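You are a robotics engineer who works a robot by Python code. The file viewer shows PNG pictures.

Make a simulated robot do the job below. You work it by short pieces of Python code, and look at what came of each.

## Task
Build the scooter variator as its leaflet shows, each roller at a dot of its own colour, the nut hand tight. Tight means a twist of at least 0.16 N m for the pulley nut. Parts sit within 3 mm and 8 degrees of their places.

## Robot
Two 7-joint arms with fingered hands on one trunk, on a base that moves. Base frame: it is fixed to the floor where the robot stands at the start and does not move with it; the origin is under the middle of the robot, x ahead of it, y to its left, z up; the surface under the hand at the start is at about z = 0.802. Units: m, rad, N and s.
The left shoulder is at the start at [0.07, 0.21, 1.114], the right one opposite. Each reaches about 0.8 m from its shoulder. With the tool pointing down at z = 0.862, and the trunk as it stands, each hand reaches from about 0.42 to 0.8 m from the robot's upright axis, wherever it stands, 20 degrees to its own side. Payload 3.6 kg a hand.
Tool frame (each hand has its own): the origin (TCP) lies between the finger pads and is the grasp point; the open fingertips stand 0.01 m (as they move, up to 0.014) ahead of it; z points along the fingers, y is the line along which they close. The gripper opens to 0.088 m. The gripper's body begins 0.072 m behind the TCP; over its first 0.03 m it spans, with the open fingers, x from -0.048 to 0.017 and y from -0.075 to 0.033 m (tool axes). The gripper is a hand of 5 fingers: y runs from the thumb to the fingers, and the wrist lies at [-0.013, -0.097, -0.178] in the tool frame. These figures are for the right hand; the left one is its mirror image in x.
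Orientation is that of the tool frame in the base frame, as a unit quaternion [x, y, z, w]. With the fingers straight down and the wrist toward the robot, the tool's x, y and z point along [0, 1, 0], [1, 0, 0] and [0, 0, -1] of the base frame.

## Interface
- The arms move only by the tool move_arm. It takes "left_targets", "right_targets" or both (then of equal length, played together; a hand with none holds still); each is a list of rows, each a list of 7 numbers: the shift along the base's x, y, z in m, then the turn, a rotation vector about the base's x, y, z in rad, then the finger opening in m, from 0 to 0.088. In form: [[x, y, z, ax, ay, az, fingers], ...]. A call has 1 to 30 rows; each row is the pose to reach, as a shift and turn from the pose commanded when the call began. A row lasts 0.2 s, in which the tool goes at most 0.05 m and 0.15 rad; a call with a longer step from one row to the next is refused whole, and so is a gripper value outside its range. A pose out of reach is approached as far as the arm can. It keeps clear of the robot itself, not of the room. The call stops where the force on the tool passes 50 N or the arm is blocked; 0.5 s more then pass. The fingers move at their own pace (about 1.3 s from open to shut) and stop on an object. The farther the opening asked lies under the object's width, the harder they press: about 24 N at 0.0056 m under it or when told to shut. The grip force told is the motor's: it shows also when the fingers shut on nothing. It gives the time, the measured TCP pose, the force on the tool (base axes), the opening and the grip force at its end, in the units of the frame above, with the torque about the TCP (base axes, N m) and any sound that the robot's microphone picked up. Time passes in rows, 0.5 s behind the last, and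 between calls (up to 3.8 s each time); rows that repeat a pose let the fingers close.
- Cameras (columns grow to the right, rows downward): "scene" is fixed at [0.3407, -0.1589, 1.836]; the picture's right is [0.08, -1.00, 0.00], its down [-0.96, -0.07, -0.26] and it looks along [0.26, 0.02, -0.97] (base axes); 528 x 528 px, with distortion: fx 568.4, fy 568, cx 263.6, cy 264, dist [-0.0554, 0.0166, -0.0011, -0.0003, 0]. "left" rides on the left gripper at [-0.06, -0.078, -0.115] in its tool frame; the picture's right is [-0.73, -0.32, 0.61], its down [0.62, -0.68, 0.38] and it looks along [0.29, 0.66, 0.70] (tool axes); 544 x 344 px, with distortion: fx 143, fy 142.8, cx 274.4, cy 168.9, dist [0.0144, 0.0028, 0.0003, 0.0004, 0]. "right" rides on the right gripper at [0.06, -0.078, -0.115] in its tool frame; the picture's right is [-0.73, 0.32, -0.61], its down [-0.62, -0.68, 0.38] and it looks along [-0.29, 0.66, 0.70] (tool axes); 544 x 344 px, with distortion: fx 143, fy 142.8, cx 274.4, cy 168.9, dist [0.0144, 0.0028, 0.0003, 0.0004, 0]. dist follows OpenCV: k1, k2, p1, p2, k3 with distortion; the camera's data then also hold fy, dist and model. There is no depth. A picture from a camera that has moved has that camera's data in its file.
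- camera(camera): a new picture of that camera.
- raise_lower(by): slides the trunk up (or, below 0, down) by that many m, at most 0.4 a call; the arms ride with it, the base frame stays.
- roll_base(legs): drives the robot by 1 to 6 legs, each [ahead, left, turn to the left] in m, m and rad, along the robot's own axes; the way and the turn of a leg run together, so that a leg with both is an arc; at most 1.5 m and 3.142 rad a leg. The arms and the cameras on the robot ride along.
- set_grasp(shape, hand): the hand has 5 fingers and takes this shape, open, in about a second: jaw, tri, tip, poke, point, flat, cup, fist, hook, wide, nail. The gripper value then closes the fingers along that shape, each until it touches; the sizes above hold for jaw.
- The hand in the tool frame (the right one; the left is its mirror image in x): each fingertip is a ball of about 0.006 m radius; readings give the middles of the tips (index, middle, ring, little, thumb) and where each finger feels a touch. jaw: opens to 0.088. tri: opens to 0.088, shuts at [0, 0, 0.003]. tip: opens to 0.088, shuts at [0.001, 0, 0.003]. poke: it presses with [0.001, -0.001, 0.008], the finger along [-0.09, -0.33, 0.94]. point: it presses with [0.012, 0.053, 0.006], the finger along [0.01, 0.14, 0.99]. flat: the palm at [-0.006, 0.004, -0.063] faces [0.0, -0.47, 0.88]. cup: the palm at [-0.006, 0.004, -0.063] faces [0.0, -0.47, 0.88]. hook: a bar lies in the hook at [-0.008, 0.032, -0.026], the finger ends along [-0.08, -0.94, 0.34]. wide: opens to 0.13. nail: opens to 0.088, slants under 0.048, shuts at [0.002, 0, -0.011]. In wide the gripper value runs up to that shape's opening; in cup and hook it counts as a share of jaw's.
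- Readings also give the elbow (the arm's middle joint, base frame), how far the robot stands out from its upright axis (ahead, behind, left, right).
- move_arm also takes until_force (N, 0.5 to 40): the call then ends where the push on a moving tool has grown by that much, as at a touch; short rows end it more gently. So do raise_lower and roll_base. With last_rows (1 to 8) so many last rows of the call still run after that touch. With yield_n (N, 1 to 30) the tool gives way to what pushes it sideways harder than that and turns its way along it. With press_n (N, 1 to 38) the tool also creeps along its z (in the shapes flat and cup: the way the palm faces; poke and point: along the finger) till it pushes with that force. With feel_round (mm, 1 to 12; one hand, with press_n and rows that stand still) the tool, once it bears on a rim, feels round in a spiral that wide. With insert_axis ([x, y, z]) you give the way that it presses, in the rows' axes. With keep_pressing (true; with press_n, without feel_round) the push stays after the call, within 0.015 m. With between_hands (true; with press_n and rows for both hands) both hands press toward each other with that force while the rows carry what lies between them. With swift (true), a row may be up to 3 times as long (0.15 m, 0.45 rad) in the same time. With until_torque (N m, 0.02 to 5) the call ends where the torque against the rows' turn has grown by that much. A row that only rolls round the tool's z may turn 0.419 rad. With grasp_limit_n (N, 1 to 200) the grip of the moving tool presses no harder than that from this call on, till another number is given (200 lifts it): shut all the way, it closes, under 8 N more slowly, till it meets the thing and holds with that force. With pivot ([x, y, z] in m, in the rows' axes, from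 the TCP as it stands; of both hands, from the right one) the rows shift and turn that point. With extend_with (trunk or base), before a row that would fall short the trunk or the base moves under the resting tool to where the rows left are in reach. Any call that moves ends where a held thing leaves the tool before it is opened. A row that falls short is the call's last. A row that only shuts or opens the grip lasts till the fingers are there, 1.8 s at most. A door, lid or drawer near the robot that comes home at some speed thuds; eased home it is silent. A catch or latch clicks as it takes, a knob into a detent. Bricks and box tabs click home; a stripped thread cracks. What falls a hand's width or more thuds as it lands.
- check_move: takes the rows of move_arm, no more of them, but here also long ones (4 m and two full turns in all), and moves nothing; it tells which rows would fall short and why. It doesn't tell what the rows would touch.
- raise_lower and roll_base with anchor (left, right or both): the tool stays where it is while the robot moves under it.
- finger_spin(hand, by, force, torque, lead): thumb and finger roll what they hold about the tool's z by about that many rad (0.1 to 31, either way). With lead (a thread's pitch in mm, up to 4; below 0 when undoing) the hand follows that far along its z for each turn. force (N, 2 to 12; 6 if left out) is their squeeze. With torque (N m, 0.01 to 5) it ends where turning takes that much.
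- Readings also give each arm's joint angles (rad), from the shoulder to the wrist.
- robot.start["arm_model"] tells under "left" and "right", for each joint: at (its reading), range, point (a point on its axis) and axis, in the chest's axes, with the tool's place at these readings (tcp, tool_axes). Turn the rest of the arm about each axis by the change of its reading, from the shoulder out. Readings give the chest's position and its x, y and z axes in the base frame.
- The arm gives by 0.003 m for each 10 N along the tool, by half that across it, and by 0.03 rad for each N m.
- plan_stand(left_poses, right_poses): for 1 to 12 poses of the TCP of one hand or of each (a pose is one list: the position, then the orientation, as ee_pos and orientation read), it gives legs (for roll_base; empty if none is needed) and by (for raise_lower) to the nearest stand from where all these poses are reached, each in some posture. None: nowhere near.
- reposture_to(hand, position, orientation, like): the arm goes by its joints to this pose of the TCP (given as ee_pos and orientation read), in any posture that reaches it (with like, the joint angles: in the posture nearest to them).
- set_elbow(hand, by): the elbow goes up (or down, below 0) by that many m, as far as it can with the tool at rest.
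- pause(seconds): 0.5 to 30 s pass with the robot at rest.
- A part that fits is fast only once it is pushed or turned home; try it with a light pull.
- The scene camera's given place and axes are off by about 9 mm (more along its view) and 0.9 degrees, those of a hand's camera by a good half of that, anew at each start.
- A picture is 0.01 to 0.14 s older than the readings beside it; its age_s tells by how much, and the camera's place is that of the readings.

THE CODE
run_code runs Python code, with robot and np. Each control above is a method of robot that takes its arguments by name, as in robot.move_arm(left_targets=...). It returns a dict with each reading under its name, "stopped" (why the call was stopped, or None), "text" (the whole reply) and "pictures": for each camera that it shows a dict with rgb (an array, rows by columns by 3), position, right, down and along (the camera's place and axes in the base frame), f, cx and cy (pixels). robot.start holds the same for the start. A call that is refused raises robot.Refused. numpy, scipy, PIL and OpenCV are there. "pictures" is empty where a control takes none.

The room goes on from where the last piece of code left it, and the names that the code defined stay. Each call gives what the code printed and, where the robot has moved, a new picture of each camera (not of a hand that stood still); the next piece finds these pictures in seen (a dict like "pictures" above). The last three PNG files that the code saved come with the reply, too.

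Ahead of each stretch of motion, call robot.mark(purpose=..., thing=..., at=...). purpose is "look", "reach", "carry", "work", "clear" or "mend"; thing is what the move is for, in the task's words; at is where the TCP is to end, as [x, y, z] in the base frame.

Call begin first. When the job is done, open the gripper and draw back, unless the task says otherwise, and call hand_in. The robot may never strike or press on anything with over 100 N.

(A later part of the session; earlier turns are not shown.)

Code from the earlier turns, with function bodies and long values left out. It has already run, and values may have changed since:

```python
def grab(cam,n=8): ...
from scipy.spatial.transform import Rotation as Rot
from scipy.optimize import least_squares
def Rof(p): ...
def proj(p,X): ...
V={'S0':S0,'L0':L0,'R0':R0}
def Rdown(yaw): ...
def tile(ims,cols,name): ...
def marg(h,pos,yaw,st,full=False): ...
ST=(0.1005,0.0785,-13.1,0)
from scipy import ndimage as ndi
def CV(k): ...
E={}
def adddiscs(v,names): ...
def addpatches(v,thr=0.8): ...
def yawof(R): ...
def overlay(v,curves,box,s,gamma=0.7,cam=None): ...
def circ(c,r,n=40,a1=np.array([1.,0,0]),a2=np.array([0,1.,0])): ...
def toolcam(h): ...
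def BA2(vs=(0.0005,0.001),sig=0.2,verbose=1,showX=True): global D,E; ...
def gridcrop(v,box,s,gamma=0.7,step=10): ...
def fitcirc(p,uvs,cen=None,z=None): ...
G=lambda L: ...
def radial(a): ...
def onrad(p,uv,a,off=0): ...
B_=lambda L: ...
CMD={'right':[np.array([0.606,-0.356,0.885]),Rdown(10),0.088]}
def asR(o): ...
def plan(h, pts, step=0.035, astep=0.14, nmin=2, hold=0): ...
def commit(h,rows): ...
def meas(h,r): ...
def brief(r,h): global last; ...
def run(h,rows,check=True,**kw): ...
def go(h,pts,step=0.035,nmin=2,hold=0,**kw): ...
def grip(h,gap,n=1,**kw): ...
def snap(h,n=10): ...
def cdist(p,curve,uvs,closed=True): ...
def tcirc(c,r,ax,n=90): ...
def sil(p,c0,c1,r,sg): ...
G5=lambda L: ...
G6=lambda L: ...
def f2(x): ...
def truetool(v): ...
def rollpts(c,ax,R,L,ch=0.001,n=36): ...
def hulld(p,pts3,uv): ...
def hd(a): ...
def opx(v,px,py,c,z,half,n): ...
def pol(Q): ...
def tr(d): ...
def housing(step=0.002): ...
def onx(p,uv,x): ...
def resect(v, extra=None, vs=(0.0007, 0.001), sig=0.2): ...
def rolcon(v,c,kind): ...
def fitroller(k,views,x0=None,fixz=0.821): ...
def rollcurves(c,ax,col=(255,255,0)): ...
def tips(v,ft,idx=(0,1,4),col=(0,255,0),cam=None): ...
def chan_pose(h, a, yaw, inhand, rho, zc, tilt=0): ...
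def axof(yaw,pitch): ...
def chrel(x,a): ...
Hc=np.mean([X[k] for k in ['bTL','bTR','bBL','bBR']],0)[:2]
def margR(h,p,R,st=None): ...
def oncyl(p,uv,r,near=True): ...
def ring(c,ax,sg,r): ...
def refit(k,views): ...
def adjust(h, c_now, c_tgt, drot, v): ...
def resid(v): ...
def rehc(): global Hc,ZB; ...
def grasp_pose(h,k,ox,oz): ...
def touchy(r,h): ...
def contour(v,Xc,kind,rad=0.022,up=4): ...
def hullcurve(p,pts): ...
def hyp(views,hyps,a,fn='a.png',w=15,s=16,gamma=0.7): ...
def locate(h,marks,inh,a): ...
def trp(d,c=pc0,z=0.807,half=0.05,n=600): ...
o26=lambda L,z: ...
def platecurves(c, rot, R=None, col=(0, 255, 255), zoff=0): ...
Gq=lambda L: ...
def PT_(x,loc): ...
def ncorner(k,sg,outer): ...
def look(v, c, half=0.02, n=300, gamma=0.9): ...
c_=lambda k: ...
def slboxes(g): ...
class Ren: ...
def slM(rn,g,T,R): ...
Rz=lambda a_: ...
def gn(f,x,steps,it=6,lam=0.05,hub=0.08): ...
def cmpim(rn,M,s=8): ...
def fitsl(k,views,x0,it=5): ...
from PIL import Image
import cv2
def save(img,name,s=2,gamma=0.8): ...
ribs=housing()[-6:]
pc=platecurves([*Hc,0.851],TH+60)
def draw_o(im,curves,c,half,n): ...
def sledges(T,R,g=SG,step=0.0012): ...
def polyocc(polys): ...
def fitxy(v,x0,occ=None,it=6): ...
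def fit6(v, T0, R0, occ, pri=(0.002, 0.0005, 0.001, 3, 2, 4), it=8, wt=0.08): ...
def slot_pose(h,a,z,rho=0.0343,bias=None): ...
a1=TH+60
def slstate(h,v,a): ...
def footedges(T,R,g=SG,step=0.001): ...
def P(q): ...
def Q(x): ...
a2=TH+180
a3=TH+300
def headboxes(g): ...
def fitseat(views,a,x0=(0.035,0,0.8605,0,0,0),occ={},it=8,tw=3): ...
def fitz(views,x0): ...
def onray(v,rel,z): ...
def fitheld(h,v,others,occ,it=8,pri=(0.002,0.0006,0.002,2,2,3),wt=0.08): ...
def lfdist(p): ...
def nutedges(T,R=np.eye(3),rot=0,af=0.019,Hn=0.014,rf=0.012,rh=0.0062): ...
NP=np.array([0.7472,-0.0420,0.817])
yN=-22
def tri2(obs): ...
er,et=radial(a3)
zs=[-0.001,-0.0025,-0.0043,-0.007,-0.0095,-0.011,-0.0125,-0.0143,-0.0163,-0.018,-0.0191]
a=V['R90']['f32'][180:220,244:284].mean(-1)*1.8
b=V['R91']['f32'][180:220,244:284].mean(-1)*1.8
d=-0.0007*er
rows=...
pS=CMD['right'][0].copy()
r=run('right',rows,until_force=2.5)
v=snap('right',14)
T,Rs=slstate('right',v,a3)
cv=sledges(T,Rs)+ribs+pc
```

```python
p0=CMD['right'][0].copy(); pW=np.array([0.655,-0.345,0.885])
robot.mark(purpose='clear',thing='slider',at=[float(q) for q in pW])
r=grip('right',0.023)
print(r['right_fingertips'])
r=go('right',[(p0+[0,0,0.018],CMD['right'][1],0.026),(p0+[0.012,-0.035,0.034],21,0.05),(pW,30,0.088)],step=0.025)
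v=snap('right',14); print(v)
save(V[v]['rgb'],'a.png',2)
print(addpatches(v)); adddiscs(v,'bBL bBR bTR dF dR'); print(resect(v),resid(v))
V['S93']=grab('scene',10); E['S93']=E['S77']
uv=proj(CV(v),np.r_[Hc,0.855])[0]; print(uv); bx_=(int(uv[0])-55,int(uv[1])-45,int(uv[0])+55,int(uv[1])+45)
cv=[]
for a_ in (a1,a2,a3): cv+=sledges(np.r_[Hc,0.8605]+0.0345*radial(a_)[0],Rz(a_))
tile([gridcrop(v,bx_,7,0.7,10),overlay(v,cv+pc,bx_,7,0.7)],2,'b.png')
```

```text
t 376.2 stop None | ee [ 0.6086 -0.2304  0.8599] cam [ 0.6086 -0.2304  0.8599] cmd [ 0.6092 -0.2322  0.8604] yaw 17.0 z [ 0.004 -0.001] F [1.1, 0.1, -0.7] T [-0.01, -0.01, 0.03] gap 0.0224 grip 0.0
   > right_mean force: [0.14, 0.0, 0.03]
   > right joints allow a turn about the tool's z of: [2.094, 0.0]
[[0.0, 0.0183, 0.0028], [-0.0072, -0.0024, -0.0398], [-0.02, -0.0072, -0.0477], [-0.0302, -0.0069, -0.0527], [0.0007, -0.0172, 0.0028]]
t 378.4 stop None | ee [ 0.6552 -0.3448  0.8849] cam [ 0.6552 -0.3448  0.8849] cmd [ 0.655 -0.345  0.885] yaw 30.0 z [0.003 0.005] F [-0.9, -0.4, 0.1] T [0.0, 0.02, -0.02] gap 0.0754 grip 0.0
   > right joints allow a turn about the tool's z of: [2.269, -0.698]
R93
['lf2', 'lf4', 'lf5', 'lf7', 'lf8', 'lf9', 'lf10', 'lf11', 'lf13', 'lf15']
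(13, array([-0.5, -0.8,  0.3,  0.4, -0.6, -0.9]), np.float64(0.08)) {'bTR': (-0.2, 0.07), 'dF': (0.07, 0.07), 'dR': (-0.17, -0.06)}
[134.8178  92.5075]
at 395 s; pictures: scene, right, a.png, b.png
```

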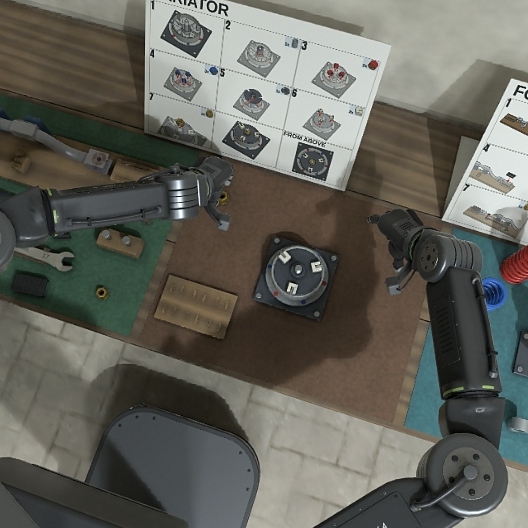

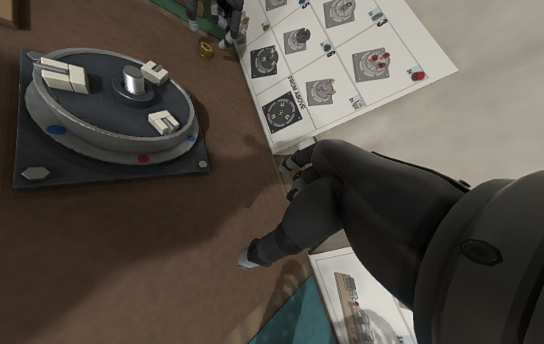

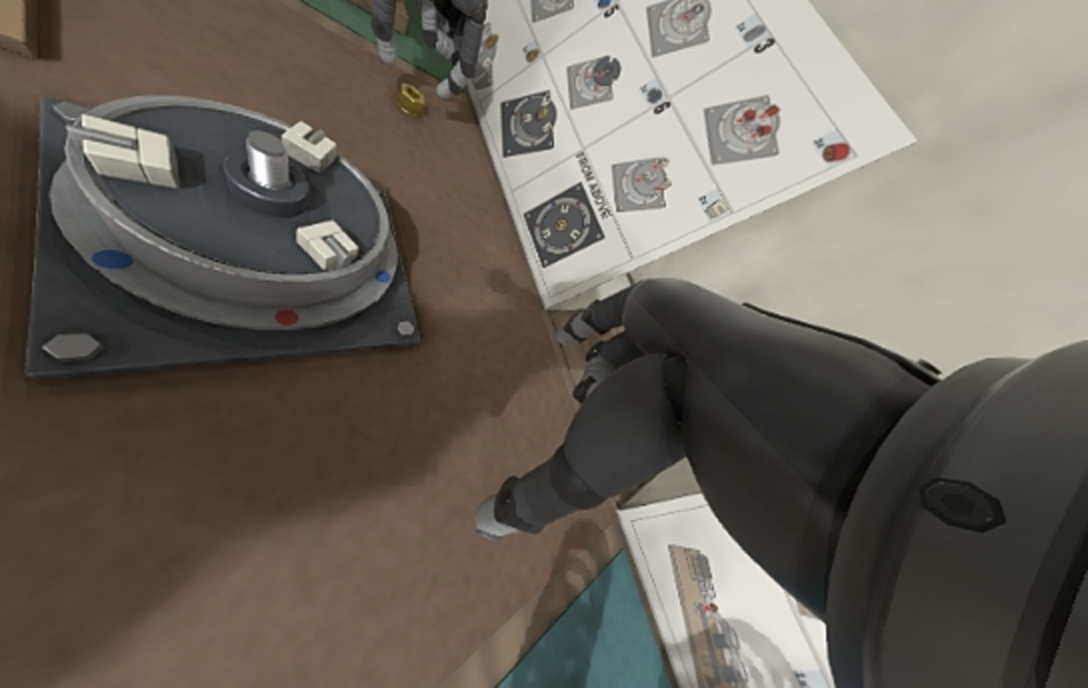

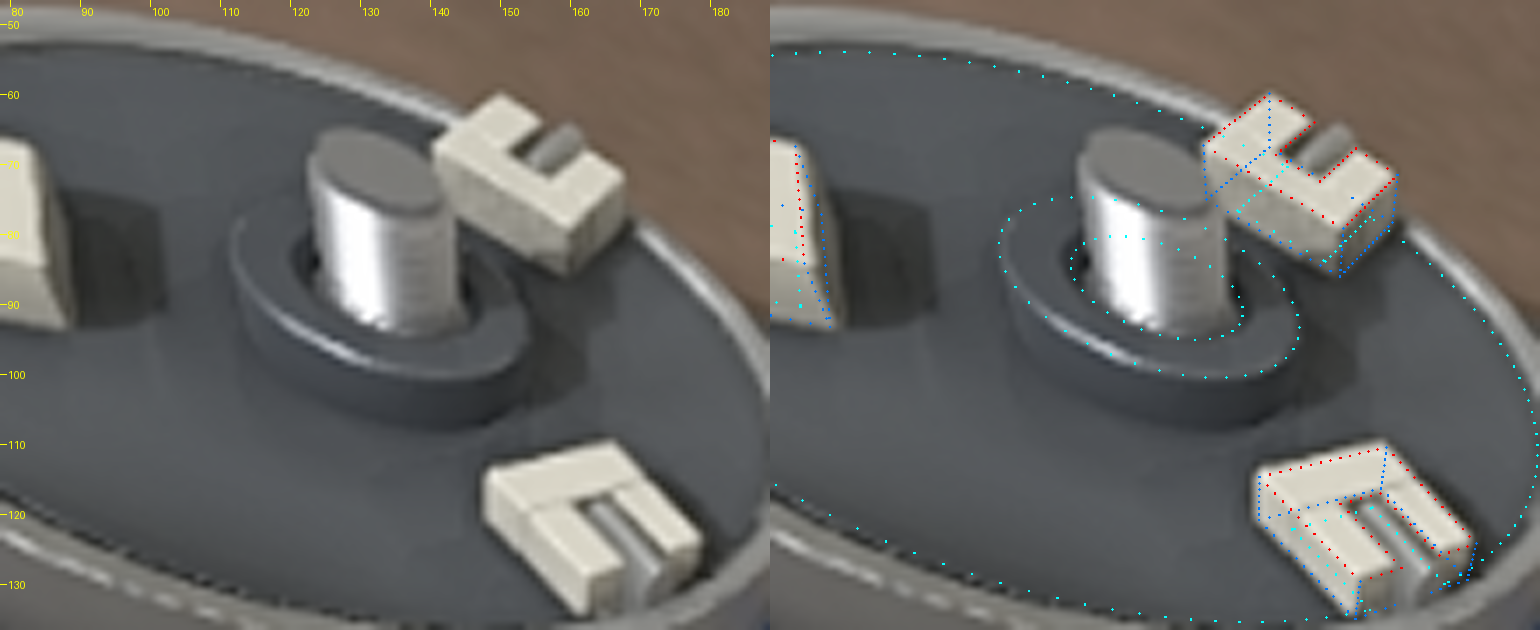

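```python
for a_ in (a1,a2,a3):
    vs=['R93','S93']+(['R92'] if a_!=a3 else [])
    fitseat(vs,a_,x0=(0.0345,0,0.8605,0,0,0),tw=3)
def unwrap(v,n=360,rad=0.006):
    p=CV(v); az=np.arctan2(*(p['position'][:2]-Hc)[::-1]); th=az+np.linspace(-1.4,1.4,n); z=np.linspace(0.880,0.858,n)
    TT,ZZ=np.meshgrid(th,z); P=np.stack([Hc[0]+rad*np.cos(TT).ravel(),Hc[1]+rad*np.sin(TT).ravel(),ZZ.ravel()],1)
    uv=proj(p,P).astype(np.float32).reshape(n,n,2); a=cv2.remap(V[v]['f32'].mean(-1).astype(np.float32),uv[...,0],uv[...,1],cv2.INTER_CUBIC)
    hp=a-ndi.gaussian_filter1d(a,22,axis=0); return a,hp,z
ims=[]
for q in ('R93','R92','R89','L75'):
    a,hp,z=unwrap(q); ims+=[Image.fromarray(np.clip(a,0,255).astype(np.uint8)).convert('RGB'),Image.fromarray(np.clip(128+hp*10,0,255).astype(np.uint8)).convert('RGB')]
    sel=(z<0.8765)&(z>0.862); pr=hp[sel][:,150:320].mean(1); pr-=pr.mean(); ps=np.linspace(0.001,0.005,200)
    amp=[abs(np.sum(pr*np.hanning(len(pr))*np.exp(2j*np.pi*z[sel]/q_))) for q_ in ps]; print(q,ps[np.argmax(amp)],max(amp))
tile(ims,4,'a.png')
```

```text
[34.2076  0.2179  0.8605 -0.4496 -0.9727 -1.1382] 0.071
[34.035   0.1214  0.8605 -0.9943  1.02    0.4882] 0.075
[33.4494  0.2309  0.86    0.5842  1.5276  0.429 ] 0.076
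R93 0.002728643216080402 74.45291722872217
R92 0.0038944723618090453 30.66604960462662
R89 0.004778894472361809 37.00027171612096
L75 0.0020251256281407035 40.707944481361466
at 395 s; pictures: a.png
```

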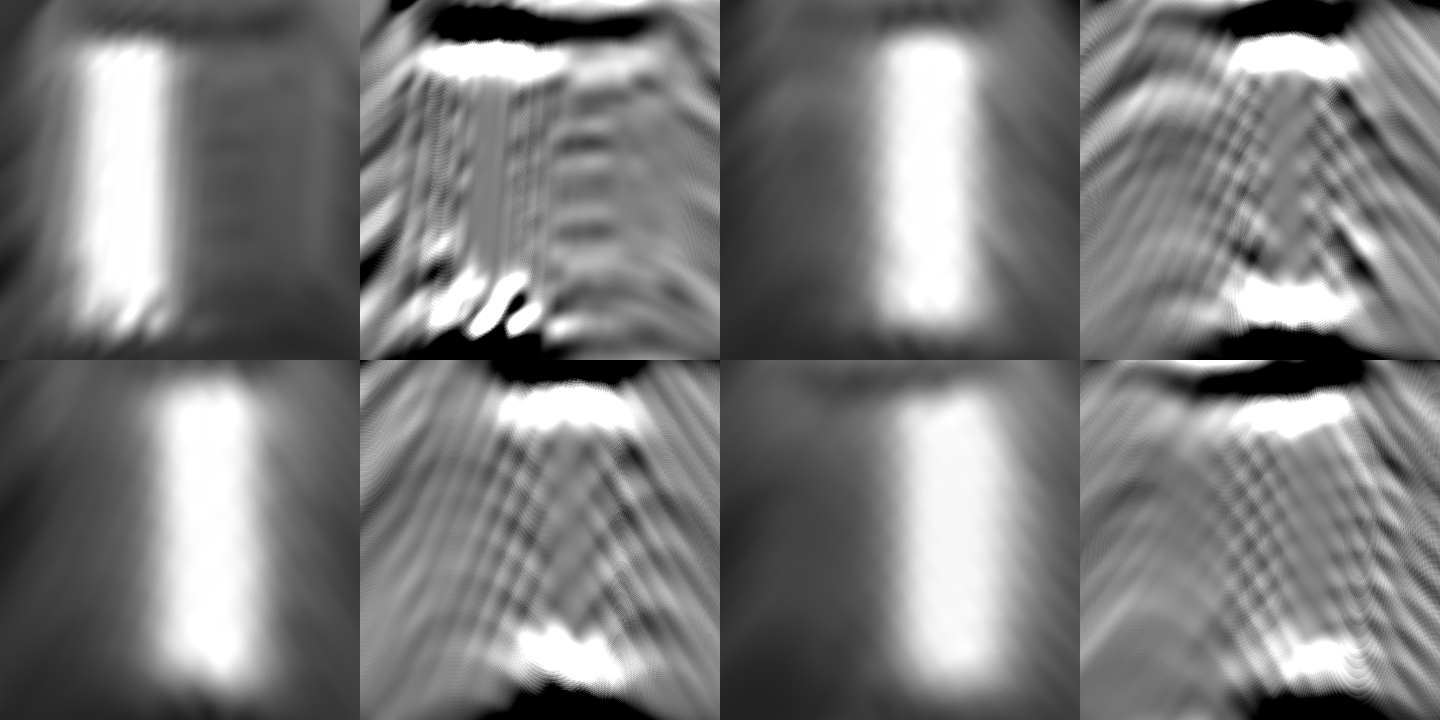

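```python
v=snap('left',12); print(v)
print(addpatches(v)); adddiscs(v,'bTL'); print(resect(v))
t,R=truetool(v); print(t,yawof(R),R.T@(NP-t))
cv=nutedges(NP,rot=8)+tips(v,last['left_fingertips'],(0,4))
tile([gridcrop(v,(262,172,312,222),14,0.8,5),overlay(v,cv,(262,172,312,222),14,0.8)],2,'a.png')
print(last['left_fingertips'])
```

```text
L94
['lf0', 'lf4', 'lf7', 'lf8', 'lf12', 'lf15']
(7, array([ 1.4, -0.4,  0.2, -0.1,  0.3,  0.7]), np.float64(0.08))
[ 0.7466 -0.0418  0.8372] -21.870588701094483 [-0.0001  0.0007  0.0202]
[[-0.0003, 0.0232, 0.0047], [0.0066, -0.0031, -0.0402], [0.0214, -0.0066, -0.0459], [0.0316, -0.0073, -0.0523], [-0.0008, -0.0243, 0.0022]]
at 403 s; pictures: a.png
```

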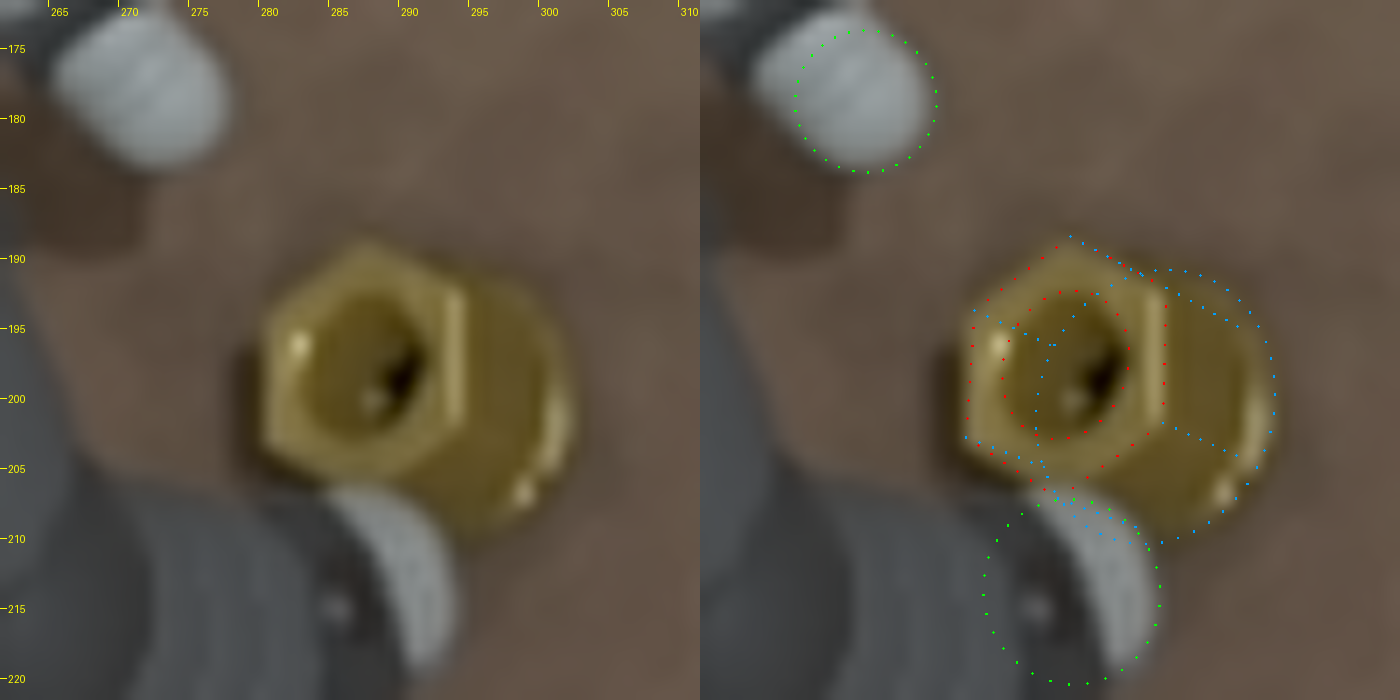

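```python
p0=CMD['left'][0].copy()
p1=p0+Rdown(yN)@np.array([0.0003,0.0003,0.0215])
robot.mark(purpose='reach',thing='pulley nut',at=[float(q) for q in p1])
r=go('left',[(p1,yN,0.030)],step=0.009,until_force=3)
if r['stopped'] is None:
    r=grip('left',0.0,grasp_limit_n=10)
print(r['left_fingertips'])
v=snap('left',12); print(v)
print(addpatches(v)); adddiscs(v,'bTL'); print(resect(v))
t,R=truetool(v); print(t,yawof(R),R.T@(NP-t))
cv=nutedges(NP,rot=8)
tile([gridcrop(v,(258,172,308,222),14,0.8,5),overlay(v,cv,(258,172,308,222),14,0.8)],2,'a.png')
```

```text
t 405.9 stop None | ee [ 0.7481 -0.044   0.8153] cam [ 0.7481 -0.044   0.8153] cmd [ 0.7475 -0.044   0.8135] yaw -21.9 z [0.002 0.001] F [0.1, 0.4, 0.9] T [0.0, 0.02, 0.0] gap 0.0301 grip 0.0
   > left joints allow a turn about the tool's z of: [0.349, -1.047]
t 408.0 stop None | ee [ 0.748  -0.044   0.8151] cam [ 0.748  -0.044   0.8151] cmd [ 0.7475 -0.044   0.8135] yaw -21.9 z [0.002 0.001] F [0.0, 0.3, 0.2] T [0.02, 0.03, 0.0] gap 0.0148 grip 9.6
   > left_mean force: [0.04, -0.13, 0.02]
   > left_touch: [[0.0002, 0.0064, 0.003], -, -, -, [-0.0003, -0.0119, 0.0025]]
   > left joints allow a turn about the tool's z of: [0.349, -1.047]
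[[-0.0008, 0.0104, 0.0028], [0.0072, -0.0032, -0.0458], [0.0208, -0.0057, -0.0514], [0.0298, -0.0066, -0.0566], [0.0001, -0.0156, 0.0019]]
L95
['lf4', 'lf7', 'lf12']
(4, array([ 1.8, -1.1,  0.5,  0.3, -0.5, -0.3]), np.float64(0.07))
[ 0.7475 -0.0418  0.8161] -21.86047504219678 [-0.0003 -0.0002 -0.0009]
at 416 s; pictures: scene, left, a.png
```

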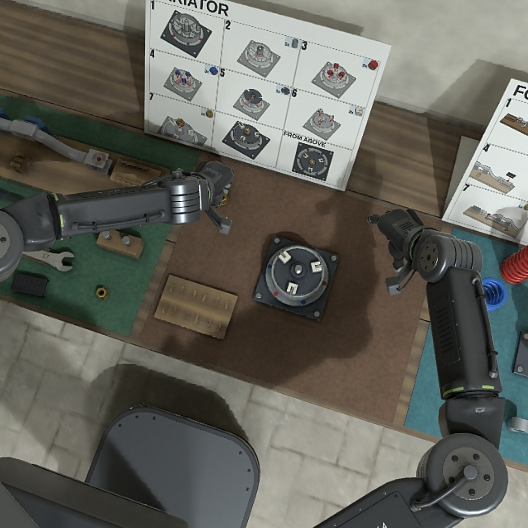

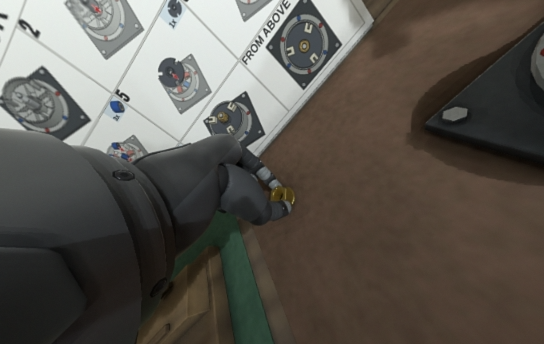

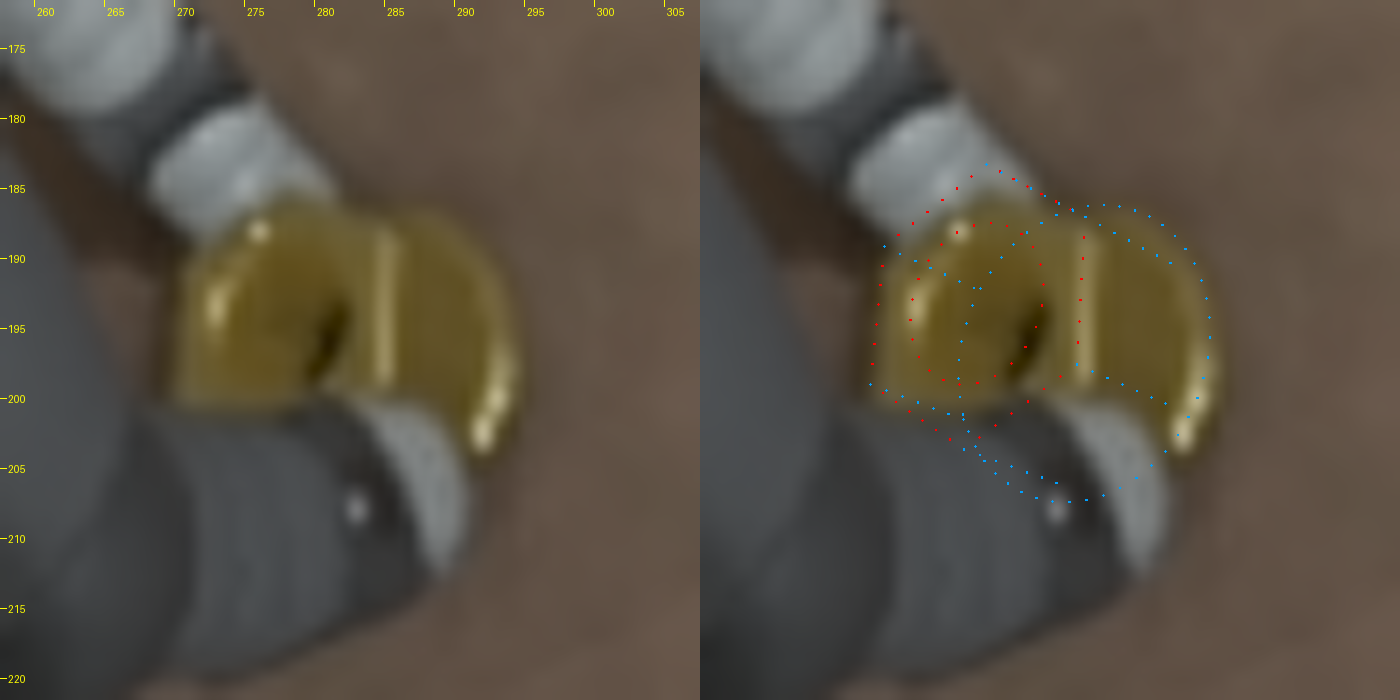

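```python
NI=np.array([0.0,-0.0022,-0.0009]); yH=-25
pH=np.r_[Hc,0.8958]-Rdown(yH)@NI-np.array([0.0001,0.0026,0.0015])
p0=CMD['left'][0].copy()
for y_ in (-15,-25,-45,-90,-120,-140): print(y_,marg('left',pH-[0,0,0.02],y_,ST))
rows=plan('left',[(p0+[-0.002,-0.001,0.02],yN,0.0),(np.array([0.70,-0.095,0.888]),-23,0.0),(pH+[0.015,0.016,0.006],yH,0.0),(pH,yH,0.0)],step=0.03)
robot.mark(purpose='carry',thing='pulley nut',at=[float(q) for q in pH-[0,0,0.005]])
r=run('left',rows)
v=snap('left',12); vR=snap('right',12); print(v,vR,r['left_fingertips'])
print(addpatches(v)); adddiscs(v,'bBR bTR dR dF bBL'); print(resect(v),resid(v))
addpatches(vR); adddiscs(vR,'bBR bTR dF dR'); print(resect(vR))
t,R=truetool(v); Tn=t+R@NI; print(t,Tn-np.r_[Hc,0])
cv=nutedges(Tn,rot=yH+30)+housing()[3:4]
tile([gridcrop(v,(258,172,308,222),14,0.8,5),overlay(v,cv,(258,172,308,222),14,0.8)],2,'a.png')
tile([gridcrop(vR,(100,30,170,100),10,0.7,5),overlay(vR,cv,(100,30,170,100),10,0.7)],2,'b.png')
```

```text
-15 0.2090591284462589
-25 0.27613860704816645
-45 0.376893791314231
-90 0.3776285755379179
-120 0.023937786043322085
-140 -1
t 419.3 stop None | ee [ 0.6006 -0.1993  0.8951] cam [ 0.6006 -0.1993  0.8951] cmd [ 0.6022 -0.2007  0.8934] yaw -25.0 z [0.004 0.   ] F [-0.1, 0.1, -0.2] T [-0.01, 0.01, 0.01] gap 0.0148 grip 10.2
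   > left_touch: [[-0.0005, 0.0077, 0.0029], -, -, -, [0.0005, -0.0102, 0.0019]]
   > left joints allow a turn about the tool's z of: [1.745, -0.698]
L96 R97 [[0.0, 0.011, 0.0027], [0.0072, -0.0027, -0.0498], [0.0205, -0.0041, -0.055], [0.0307, -0.0053, -0.0592], [-0.0002, -0.0153, 0.0017]]
['lf2', 'lf9', 'lf10', 'lf14']
(9, array([ 1. ,  0.6,  0.8, -0.2, -1.2,  0.9]), np.float64(0.09)) {'bTR': (0.19, 0.21), 'bBL': (-0.15, -0.09), 'bBR': (0.04, -0.02), 'dF': (-0.03, -0.07), 'dR': (0.04, -0.06)}
(14, array([-0.5, -0.8,  0.3,  0.5, -0.6, -1. ]), np.float64(0.08))
[ 0.6015 -0.1984  0.8957] [-0.0008 -0.0003  0.8966]
at 435 s; pictures: scene, left, a.png, b.png
```

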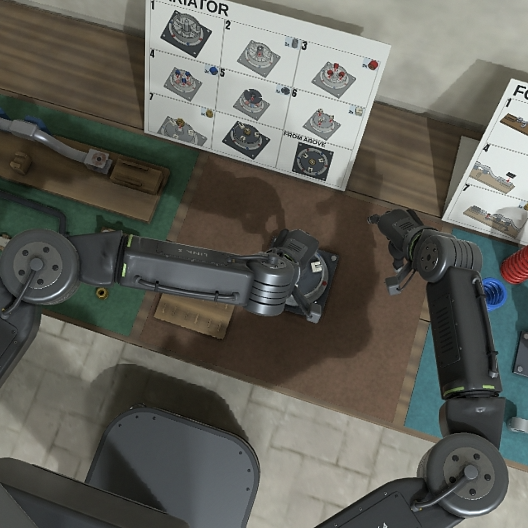

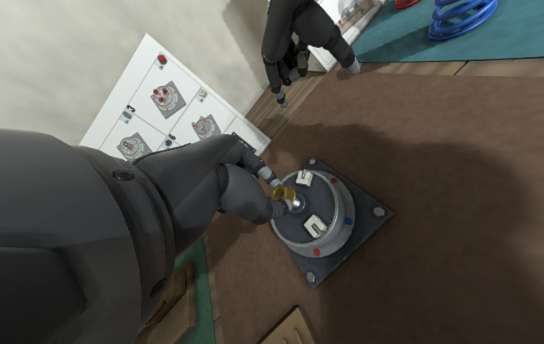

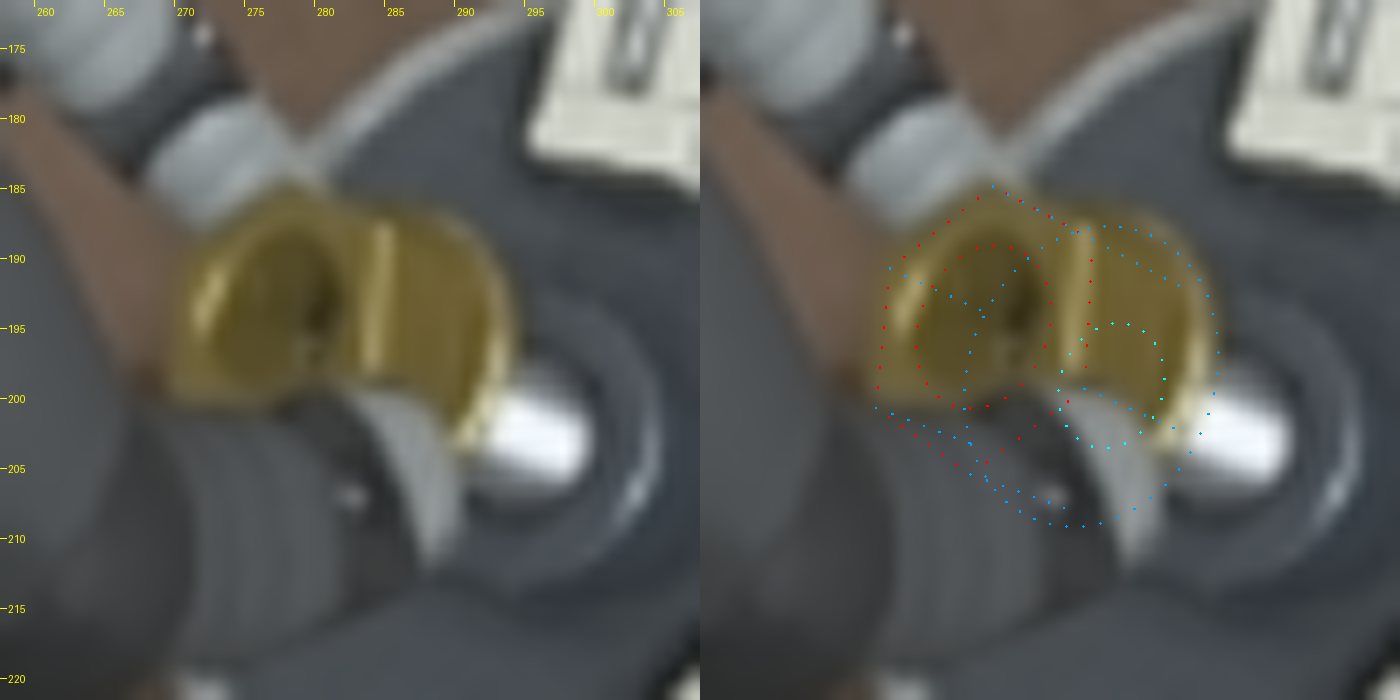

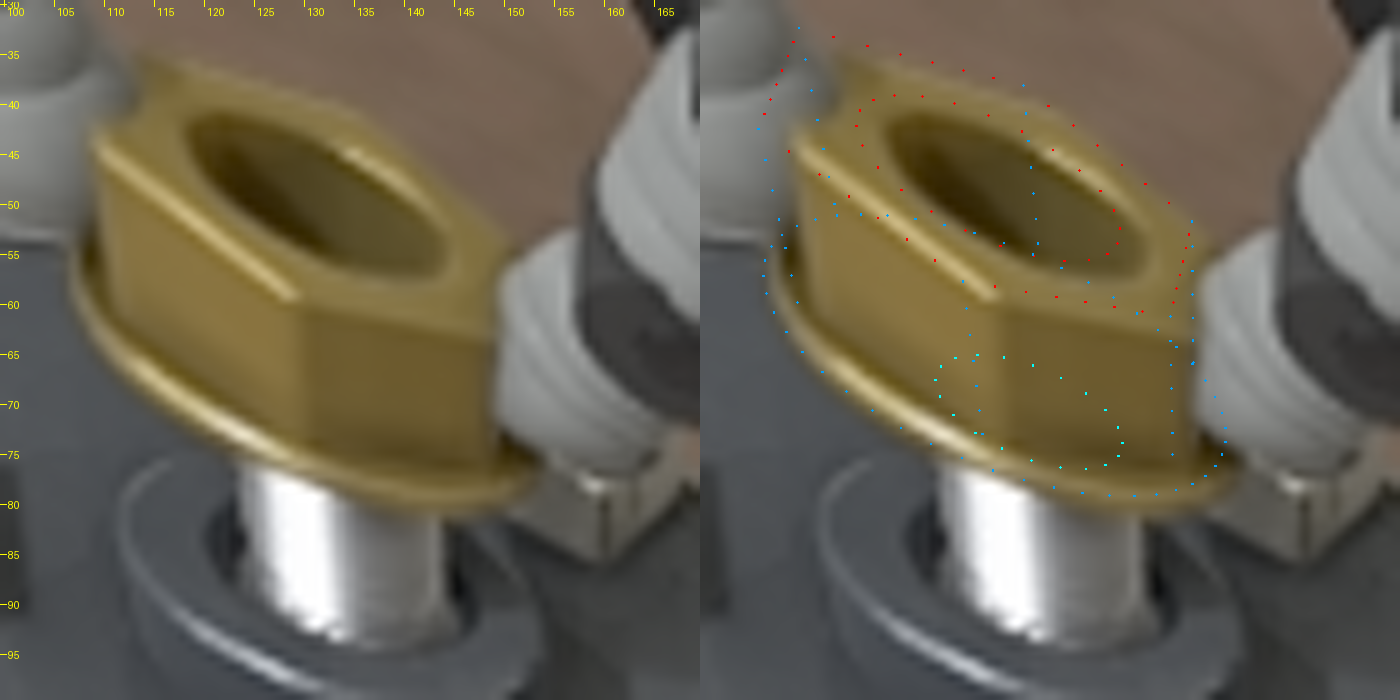

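```python
def edgefit(v,P,Tn_,sign=None,rng=2.0):
    pass
def nutpose(x): return np.r_[Hc,0]+x[:3],Rot.from_rotvec(np.radians([x[3],x[4],0])).as_matrix()@Rz(x[5])
def corner(k,z=0,af=0.019): return af/2/np.cos(np.pi/6)*hd(60*k)+[0,0,z]
x0=np.array([0,0,0.896,0,0,yH+30.])
T_,R_=nutpose(x0)
for q in ('L96','R97'): print(q,[tuple(proj(CV(q),T_+R_@corner(k))[0].round(1).tolist()) for k in range(6)])
tile([gridcrop('R97',(102,30,160,86),13,0.7,5),gridcrop('L96',(265,180,299,210),22,0.8,5)],2,'a.png')
```

```text
L96 [(270.9, 190.8), (269.9, 200.7), (276.6, 205.4), (284.7, 199.3), (285.3, 188.7), (278.2, 184.9)]
R97 [(150.0, 52.5), (133.3, 39.1), (111.3, 33.5), (107.4, 43.5), (127.5, 58.5), (147.9, 61.9)]
at 435 s; pictures: a.png
```

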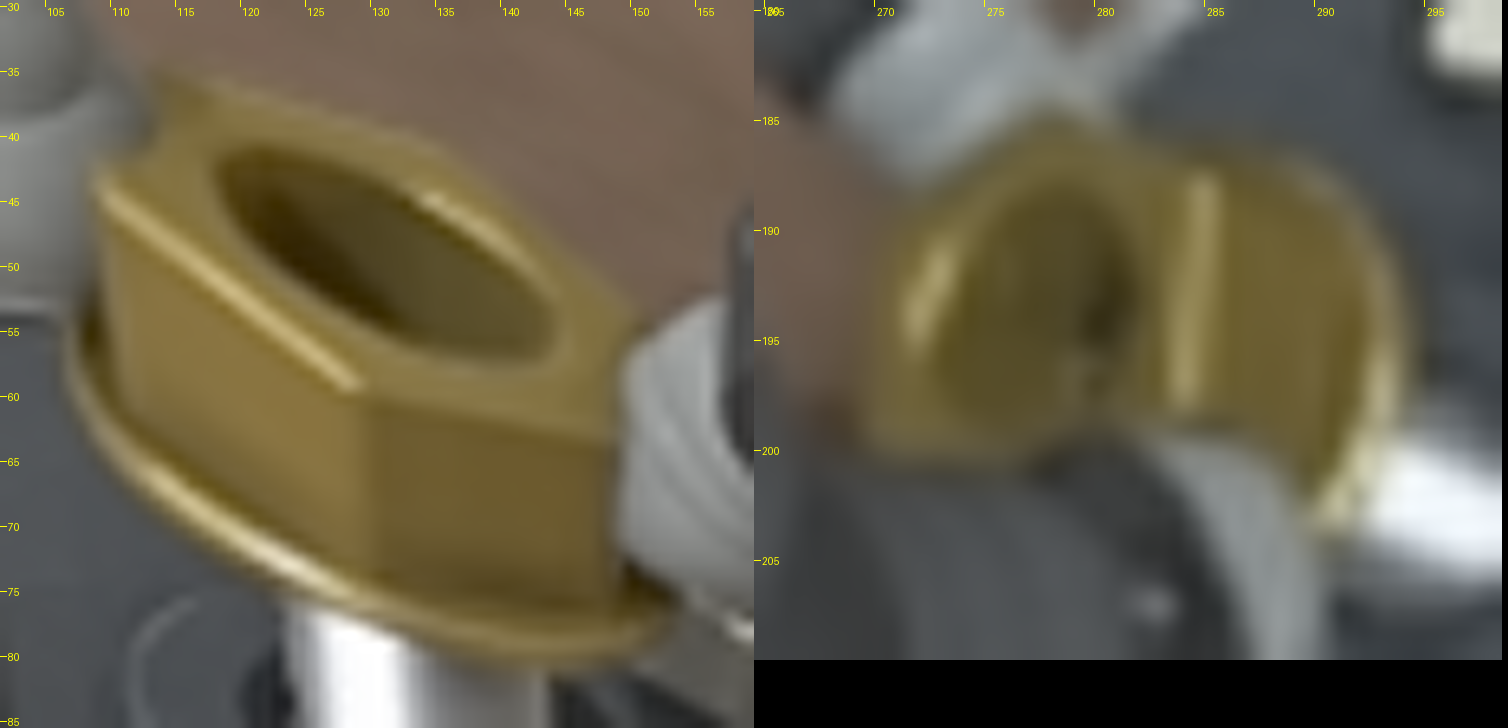

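```python
obs={'R97':dict(c={0:(151,54),1:(135,40.3),2:(112.7,34.7),3:(108.5,43.5),4:(129.6,59.8),5:(149.3,63.5)},h=(131.2,49.2),f=[(106.3,58),(112.5,68.6),(125,76.6),(144,81.2),(153.7,76)],e=[(4,(130,73)),(3,(110.8,61))]),
     'L96':dict(c={0:(270.6,190),1:(269.3,200),3:(284.2,198.5),4:(285.2,187.3),5:(278,184.4)},h=(277.2,194),f=[(294.5,196),(292.7,189.3),(289,186.5),(292.3,203)],e=[])}
def dcurve(q,P,uv):
    U=proj(CV(q),P); d=np.linalg.norm(U-np.array(uv),axis=1); i=min(max(np.argmin(d),1),len(U)-2); t_=U[i+1]-U[i-1]; t_/=np.linalg.norm(t_); w=np.array(uv)-U[i]; return t_[0]*w[1]-t_[1]*w[0]
def fnut(x):
    T_,R_=nutpose(x); o=[]
    for q,ob in obs.items():
        p=CV(q); w=1 if q[0]=='R' else 1.6
        for k,uv in ob['c'].items(): o+=list(w*(proj(p,T_+R_@corner(k,0,x[6]))[0]-uv))
        o+=list(1.5*w*(proj(p,T_)[0]-ob['h']))
        for uv in ob['f']: o.append(w*dcurve(q,circ([0,0,-0.0137],x[7],200)@R_.T+T_,uv))
        for k,uv in ob['e']: o.append(w*dcurve(q,np.array([corner(k,-z,x[6]) for z in np.linspace(0,0.016,30)])@R_.T+T_,uv))
    return np.array(o)
so=least_squares(fnut,np.r_[x0,0.019,0.012],x_scale=[1e-3]*3+[2]*3+[1e-3]*2,diff_step=None); x=so.x
print((x*[1e3,1e3,1,1,1,1,1e3,1e3]).round(3),np.sqrt(np.mean(so.fun**2)))
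T_,R_=nutpose(x); print('bottom centre offset',((T_+R_@[0,0,-0.014])-np.r_[Hc,0]).round(4))
t,R=truetool('L96'); print('in hand',R.T@(T_-t),R.T@R_[:,2],R[:,2])
cv=nutedges(T_,R_,0,x[6],0.0137,x[7])+housing()[3:4]
tile([overlay('R97',cv,(102,30,160,100),10,0.7),overlay('L96',cv,(265,178,302,215),19,0.8)],2,'a.png')
```

```text
[ 0.527 -0.668  0.896 -0.461  2.562  5.457 19.309 12.724] 0.5079489919739206
bottom centre offset [-0.0001 -0.0008  0.8822]
in hand [ 0.0002 -0.0008 -0.0004] [ 0.029   0.0413 -0.9987] [ 0.005   0.0008 -1.    ]
at 435 s; pictures: a.png
```

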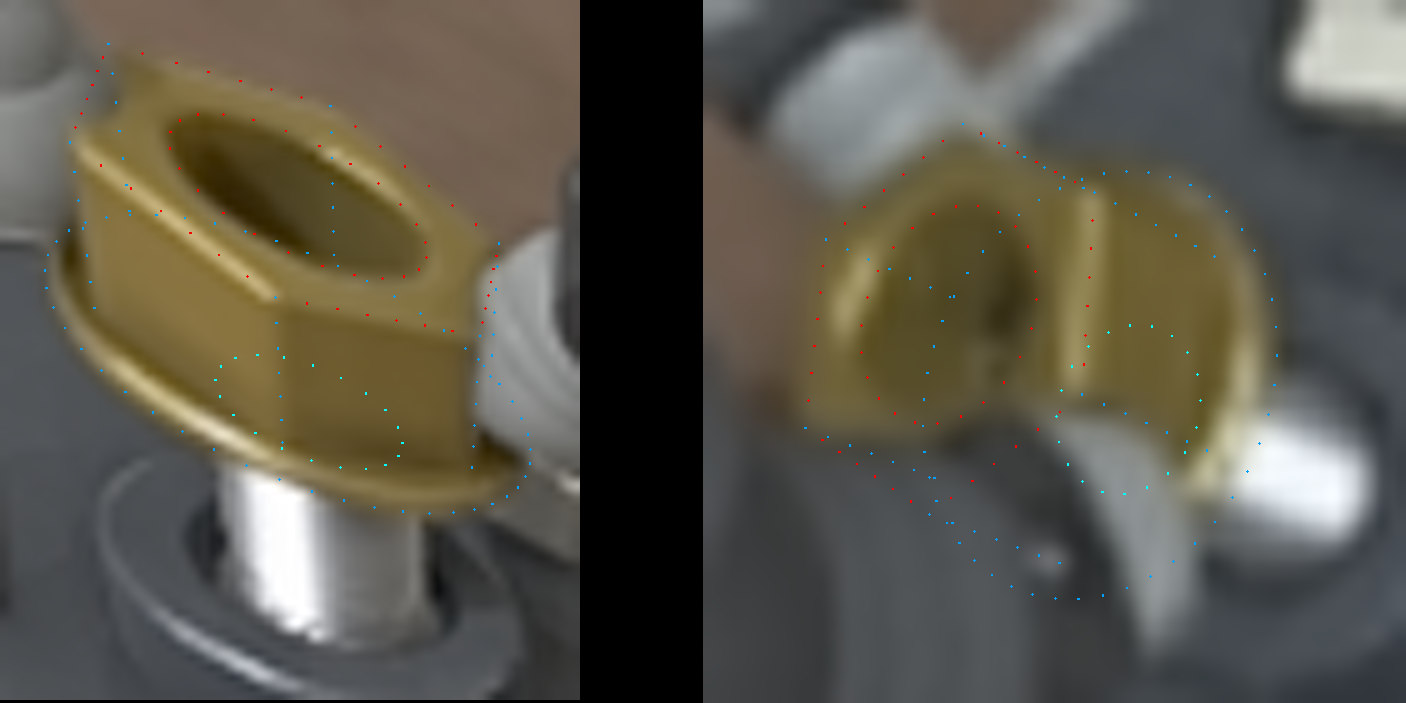

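```python
Bn=T_+R_@[0,0,-0.014]
p1,R1=adjust('left',Bn,np.r_[Hc[0],Hc[1],Bn[2]],np.radians([0,-1.0,0]),'L96')
p0=CMD['left'][0].copy(); d=p1-p0; print(d)
rows=[[*(d*f)[:2],z,0,np.radians(-1.0)*f,0,0.0] for f,z in [(0.7,-0.001),(1,-0.0022),(1,-0.0034),(1,-0.0045),(1,-0.0056),(1,-0.0067),(1,-0.0078),(1,-0.009),(1,-0.0102),(1,-0.0114),(1,-0.0126)]]
pS=p0
r=run('left',rows,until_force=2.5)
v=snap('left',10); vR=snap('right',10); print(v,vR,r['left_fingertips'])
addpatches(v); adddiscs(v,'bBR bTR dR dF bBL'); print(resect(v))
addpatches(vR); adddiscs(vR,'bBR bTR dF dR'); print(resect(vR))
NI=R.T@(T_-t); NR=R.T@R_
t,R=truetool(v); Tn=t+R@NI; print(t,Tn-np.r_[Hc,0])
cv=nutedges(Tn,R@NR,0,0.0193,0.0137,0.0127)+housing()[3:4]
tile([gridcrop(vR,(100,30,170,105),9,0.7,5),overlay(vR,cv,(100,30,170,105),9,0.7)],2,'b.png')
tile([gridcrop(v,(258,172,308,222),14,0.8,5),overlay(v,cv,(258,172,308,222),14,0.8)],2,'a.png')
```

```text
[-0.0001  0.0008  0.    ]
t 439.9 stop None | ee [ 0.6007 -0.2002  0.8815] cam [ 0.6007 -0.2002  0.8815] cmd [ 0.6021 -0.1999  0.8808] yaw -25.0 z [0.021 0.004] F [-0.6, 0.5, 0.1] T [0.01, -0.02, 0.02] gap 0.013 grip 9.9
   > left_touch: [[-0.0016, 0.0083, 0.0038], -, -, -, [-0.0013, -0.0117, 0.0016]]
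   > left joints allow a turn about the tool's z of: [1.745, -0.698]
L98 R99 [[0.0001, 0.0104, 0.0038], [0.0072, -0.0027, -0.0498], [0.0211, -0.0028, -0.0541], [0.0307, -0.0053, -0.0592], [-0.0019, -0.0151, 0.0027]]
(10, array([ 0.7,  1.8,  0.1, -0.4, -0.5,  1.2]), np.float64(0.12))
(14, array([-0.5, -0.8,  0.3,  0.5, -0.6, -1.1]), np.float64(0.08))
[ 0.6015 -0.1977  0.8819] [ 0.0005 -0.      0.8824]
at 453 s; pictures: scene, left, b.png, a.png
```

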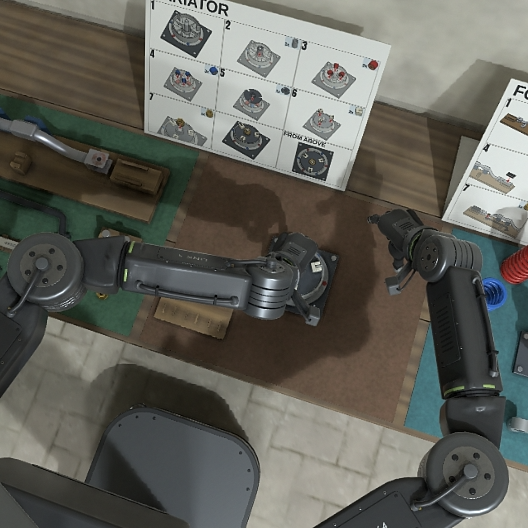

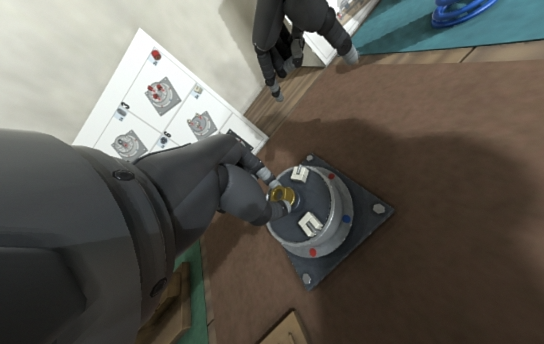

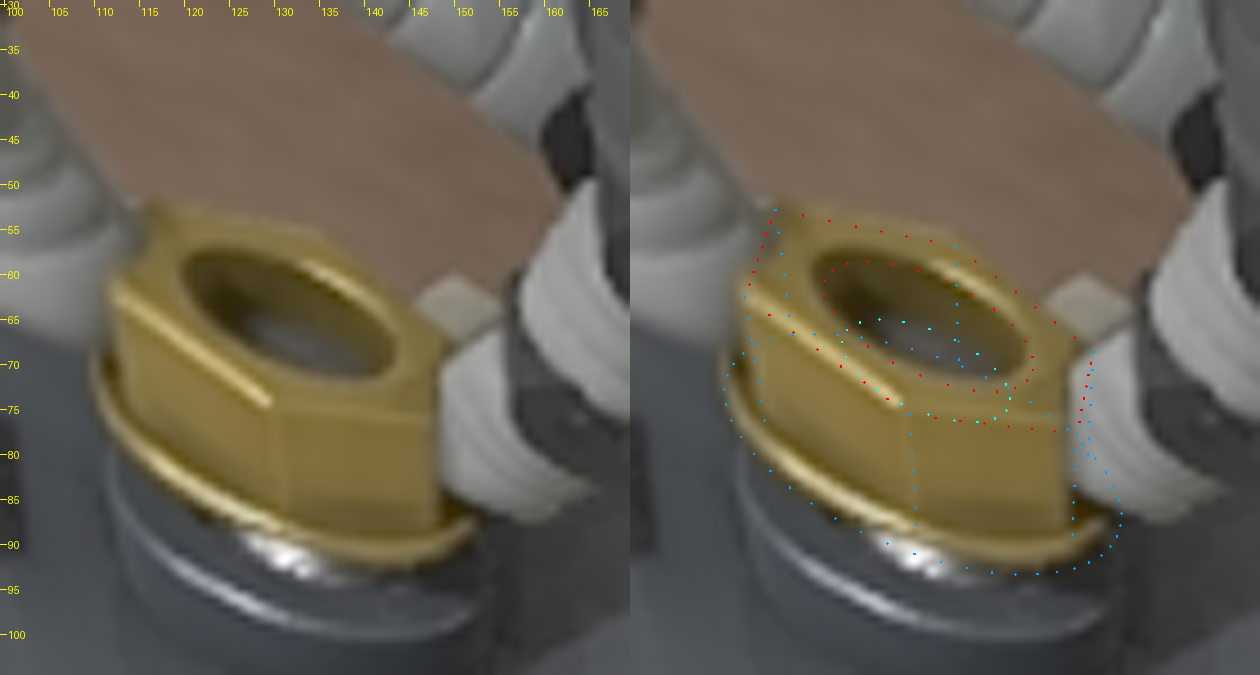

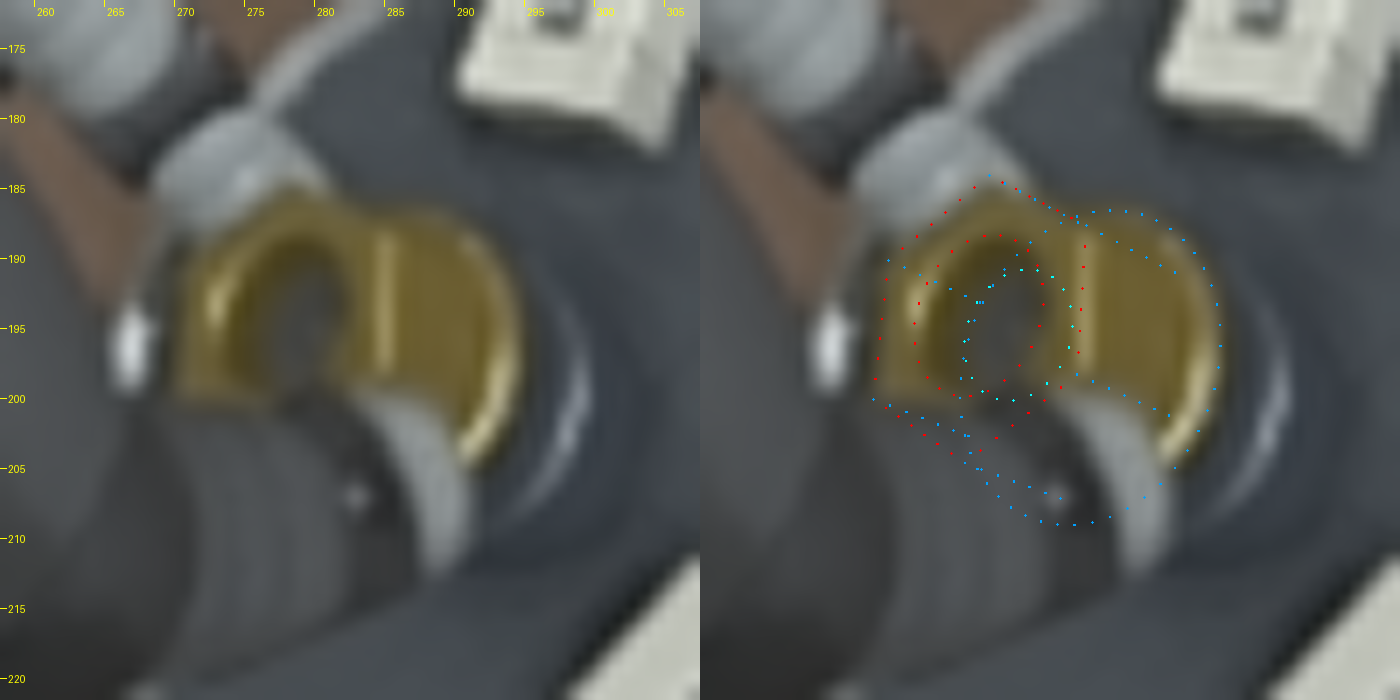

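```python
d=np.array([-0.0002,0.0001,0])
zs=[-0.001,-0.002,-0.003,-0.004,-0.005,-0.006,-0.007,-0.008,-0.009,-0.010]
rows=[[*(d*min(1,(i+1)/2))[:2],z,0,np.radians(0.9)*min(1,(i+1)/2),0,0.0] for i,z in enumerate(zs)]
pS=CMD['left'][0].copy()
r=run('left',rows,until_force=2.5)
v=snap('left',10); vR=snap('right',10); print(v,vR,r['left_fingertips'])
addpatches(v); adddiscs(v,'bBR bTR dR dF bBL'); print(resect(v))
addpatches(vR); adddiscs(vR,'bBR bTR dF dR'); print(resect(vR))
t,R=truetool(v); print(t-np.r_[Hc,0])
def nutz(vR,uv):
    # height of the nut's top from its hole's centre in the side view, on the shaft's axis
    zs=np.linspace(0.868,0.895,271); U=proj(CV(vR),np.c_[np.tile(Hc,(271,1)),zs]); i=np.argmin(np.linalg.norm(U-uv,axis=1)); return zs[i],U[i]
print(nutz('R99',(131.5,64.3)))
cv=[(np.array([[*Hc,z] for z in np.arange(0.870,0.886,0.001)]),(255,0,0))]
tile([gridcrop(vR,(100,40,170,110),10,0.7,5),overlay(vR,cv,(100,40,170,110),10,0.7)],2,'b.png')
```

```text
t 456.7 stop stopped in row 5 (left hand): the force on the tool changed by as much as was asked; the commanded pose now lies on the row's line, as far along as the tool got | ee [ 0.6012 -0.198   0.8782] cam [ 0.6012 -0.198   0.8782] cmd [ 0.6019 -0.1998  0.8708] yaw -25.1 z [0.005 0.003] F [0.9, 0.8, -0.7] T [0.03, -0.04, -0.01] gap 0.014 grip 10.5
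   > left_touch: [[0.0003, 0.007, 0.0043], -, -, -, [-0.0002, -0.0113, 0.0019]]
   > left joints allow a turn about the tool's z of: [1.745, -0.698]
   > stopped in row 5 (left hand): the force on the tool changed by as much as was asked; the commanded pose now lies on the row's line, as far along as the tool got
L100 R101 [[0.0001, 0.0104, 0.0038], [0.0072, -0.0027, -0.0498], [0.0211, -0.0028, -0.0541], [0.0307, -0.0053, -0.0592], [-0.0006, -0.0166, 0.0018]]
(11, array([ 0.8,  0.8,  0.3, -0.1, -1.5,  0.2]), np.float64(0.14))
(14, array([-0.5, -0.8,  0.3,  0.5, -0.6, -1. ]), np.float64(0.08))
[ 0.0014 -0.0008  0.879 ]
(np.float64(0.8836), array([132.1262,  64.2833]))
at 470 s; pictures: scene, left, b.png
```

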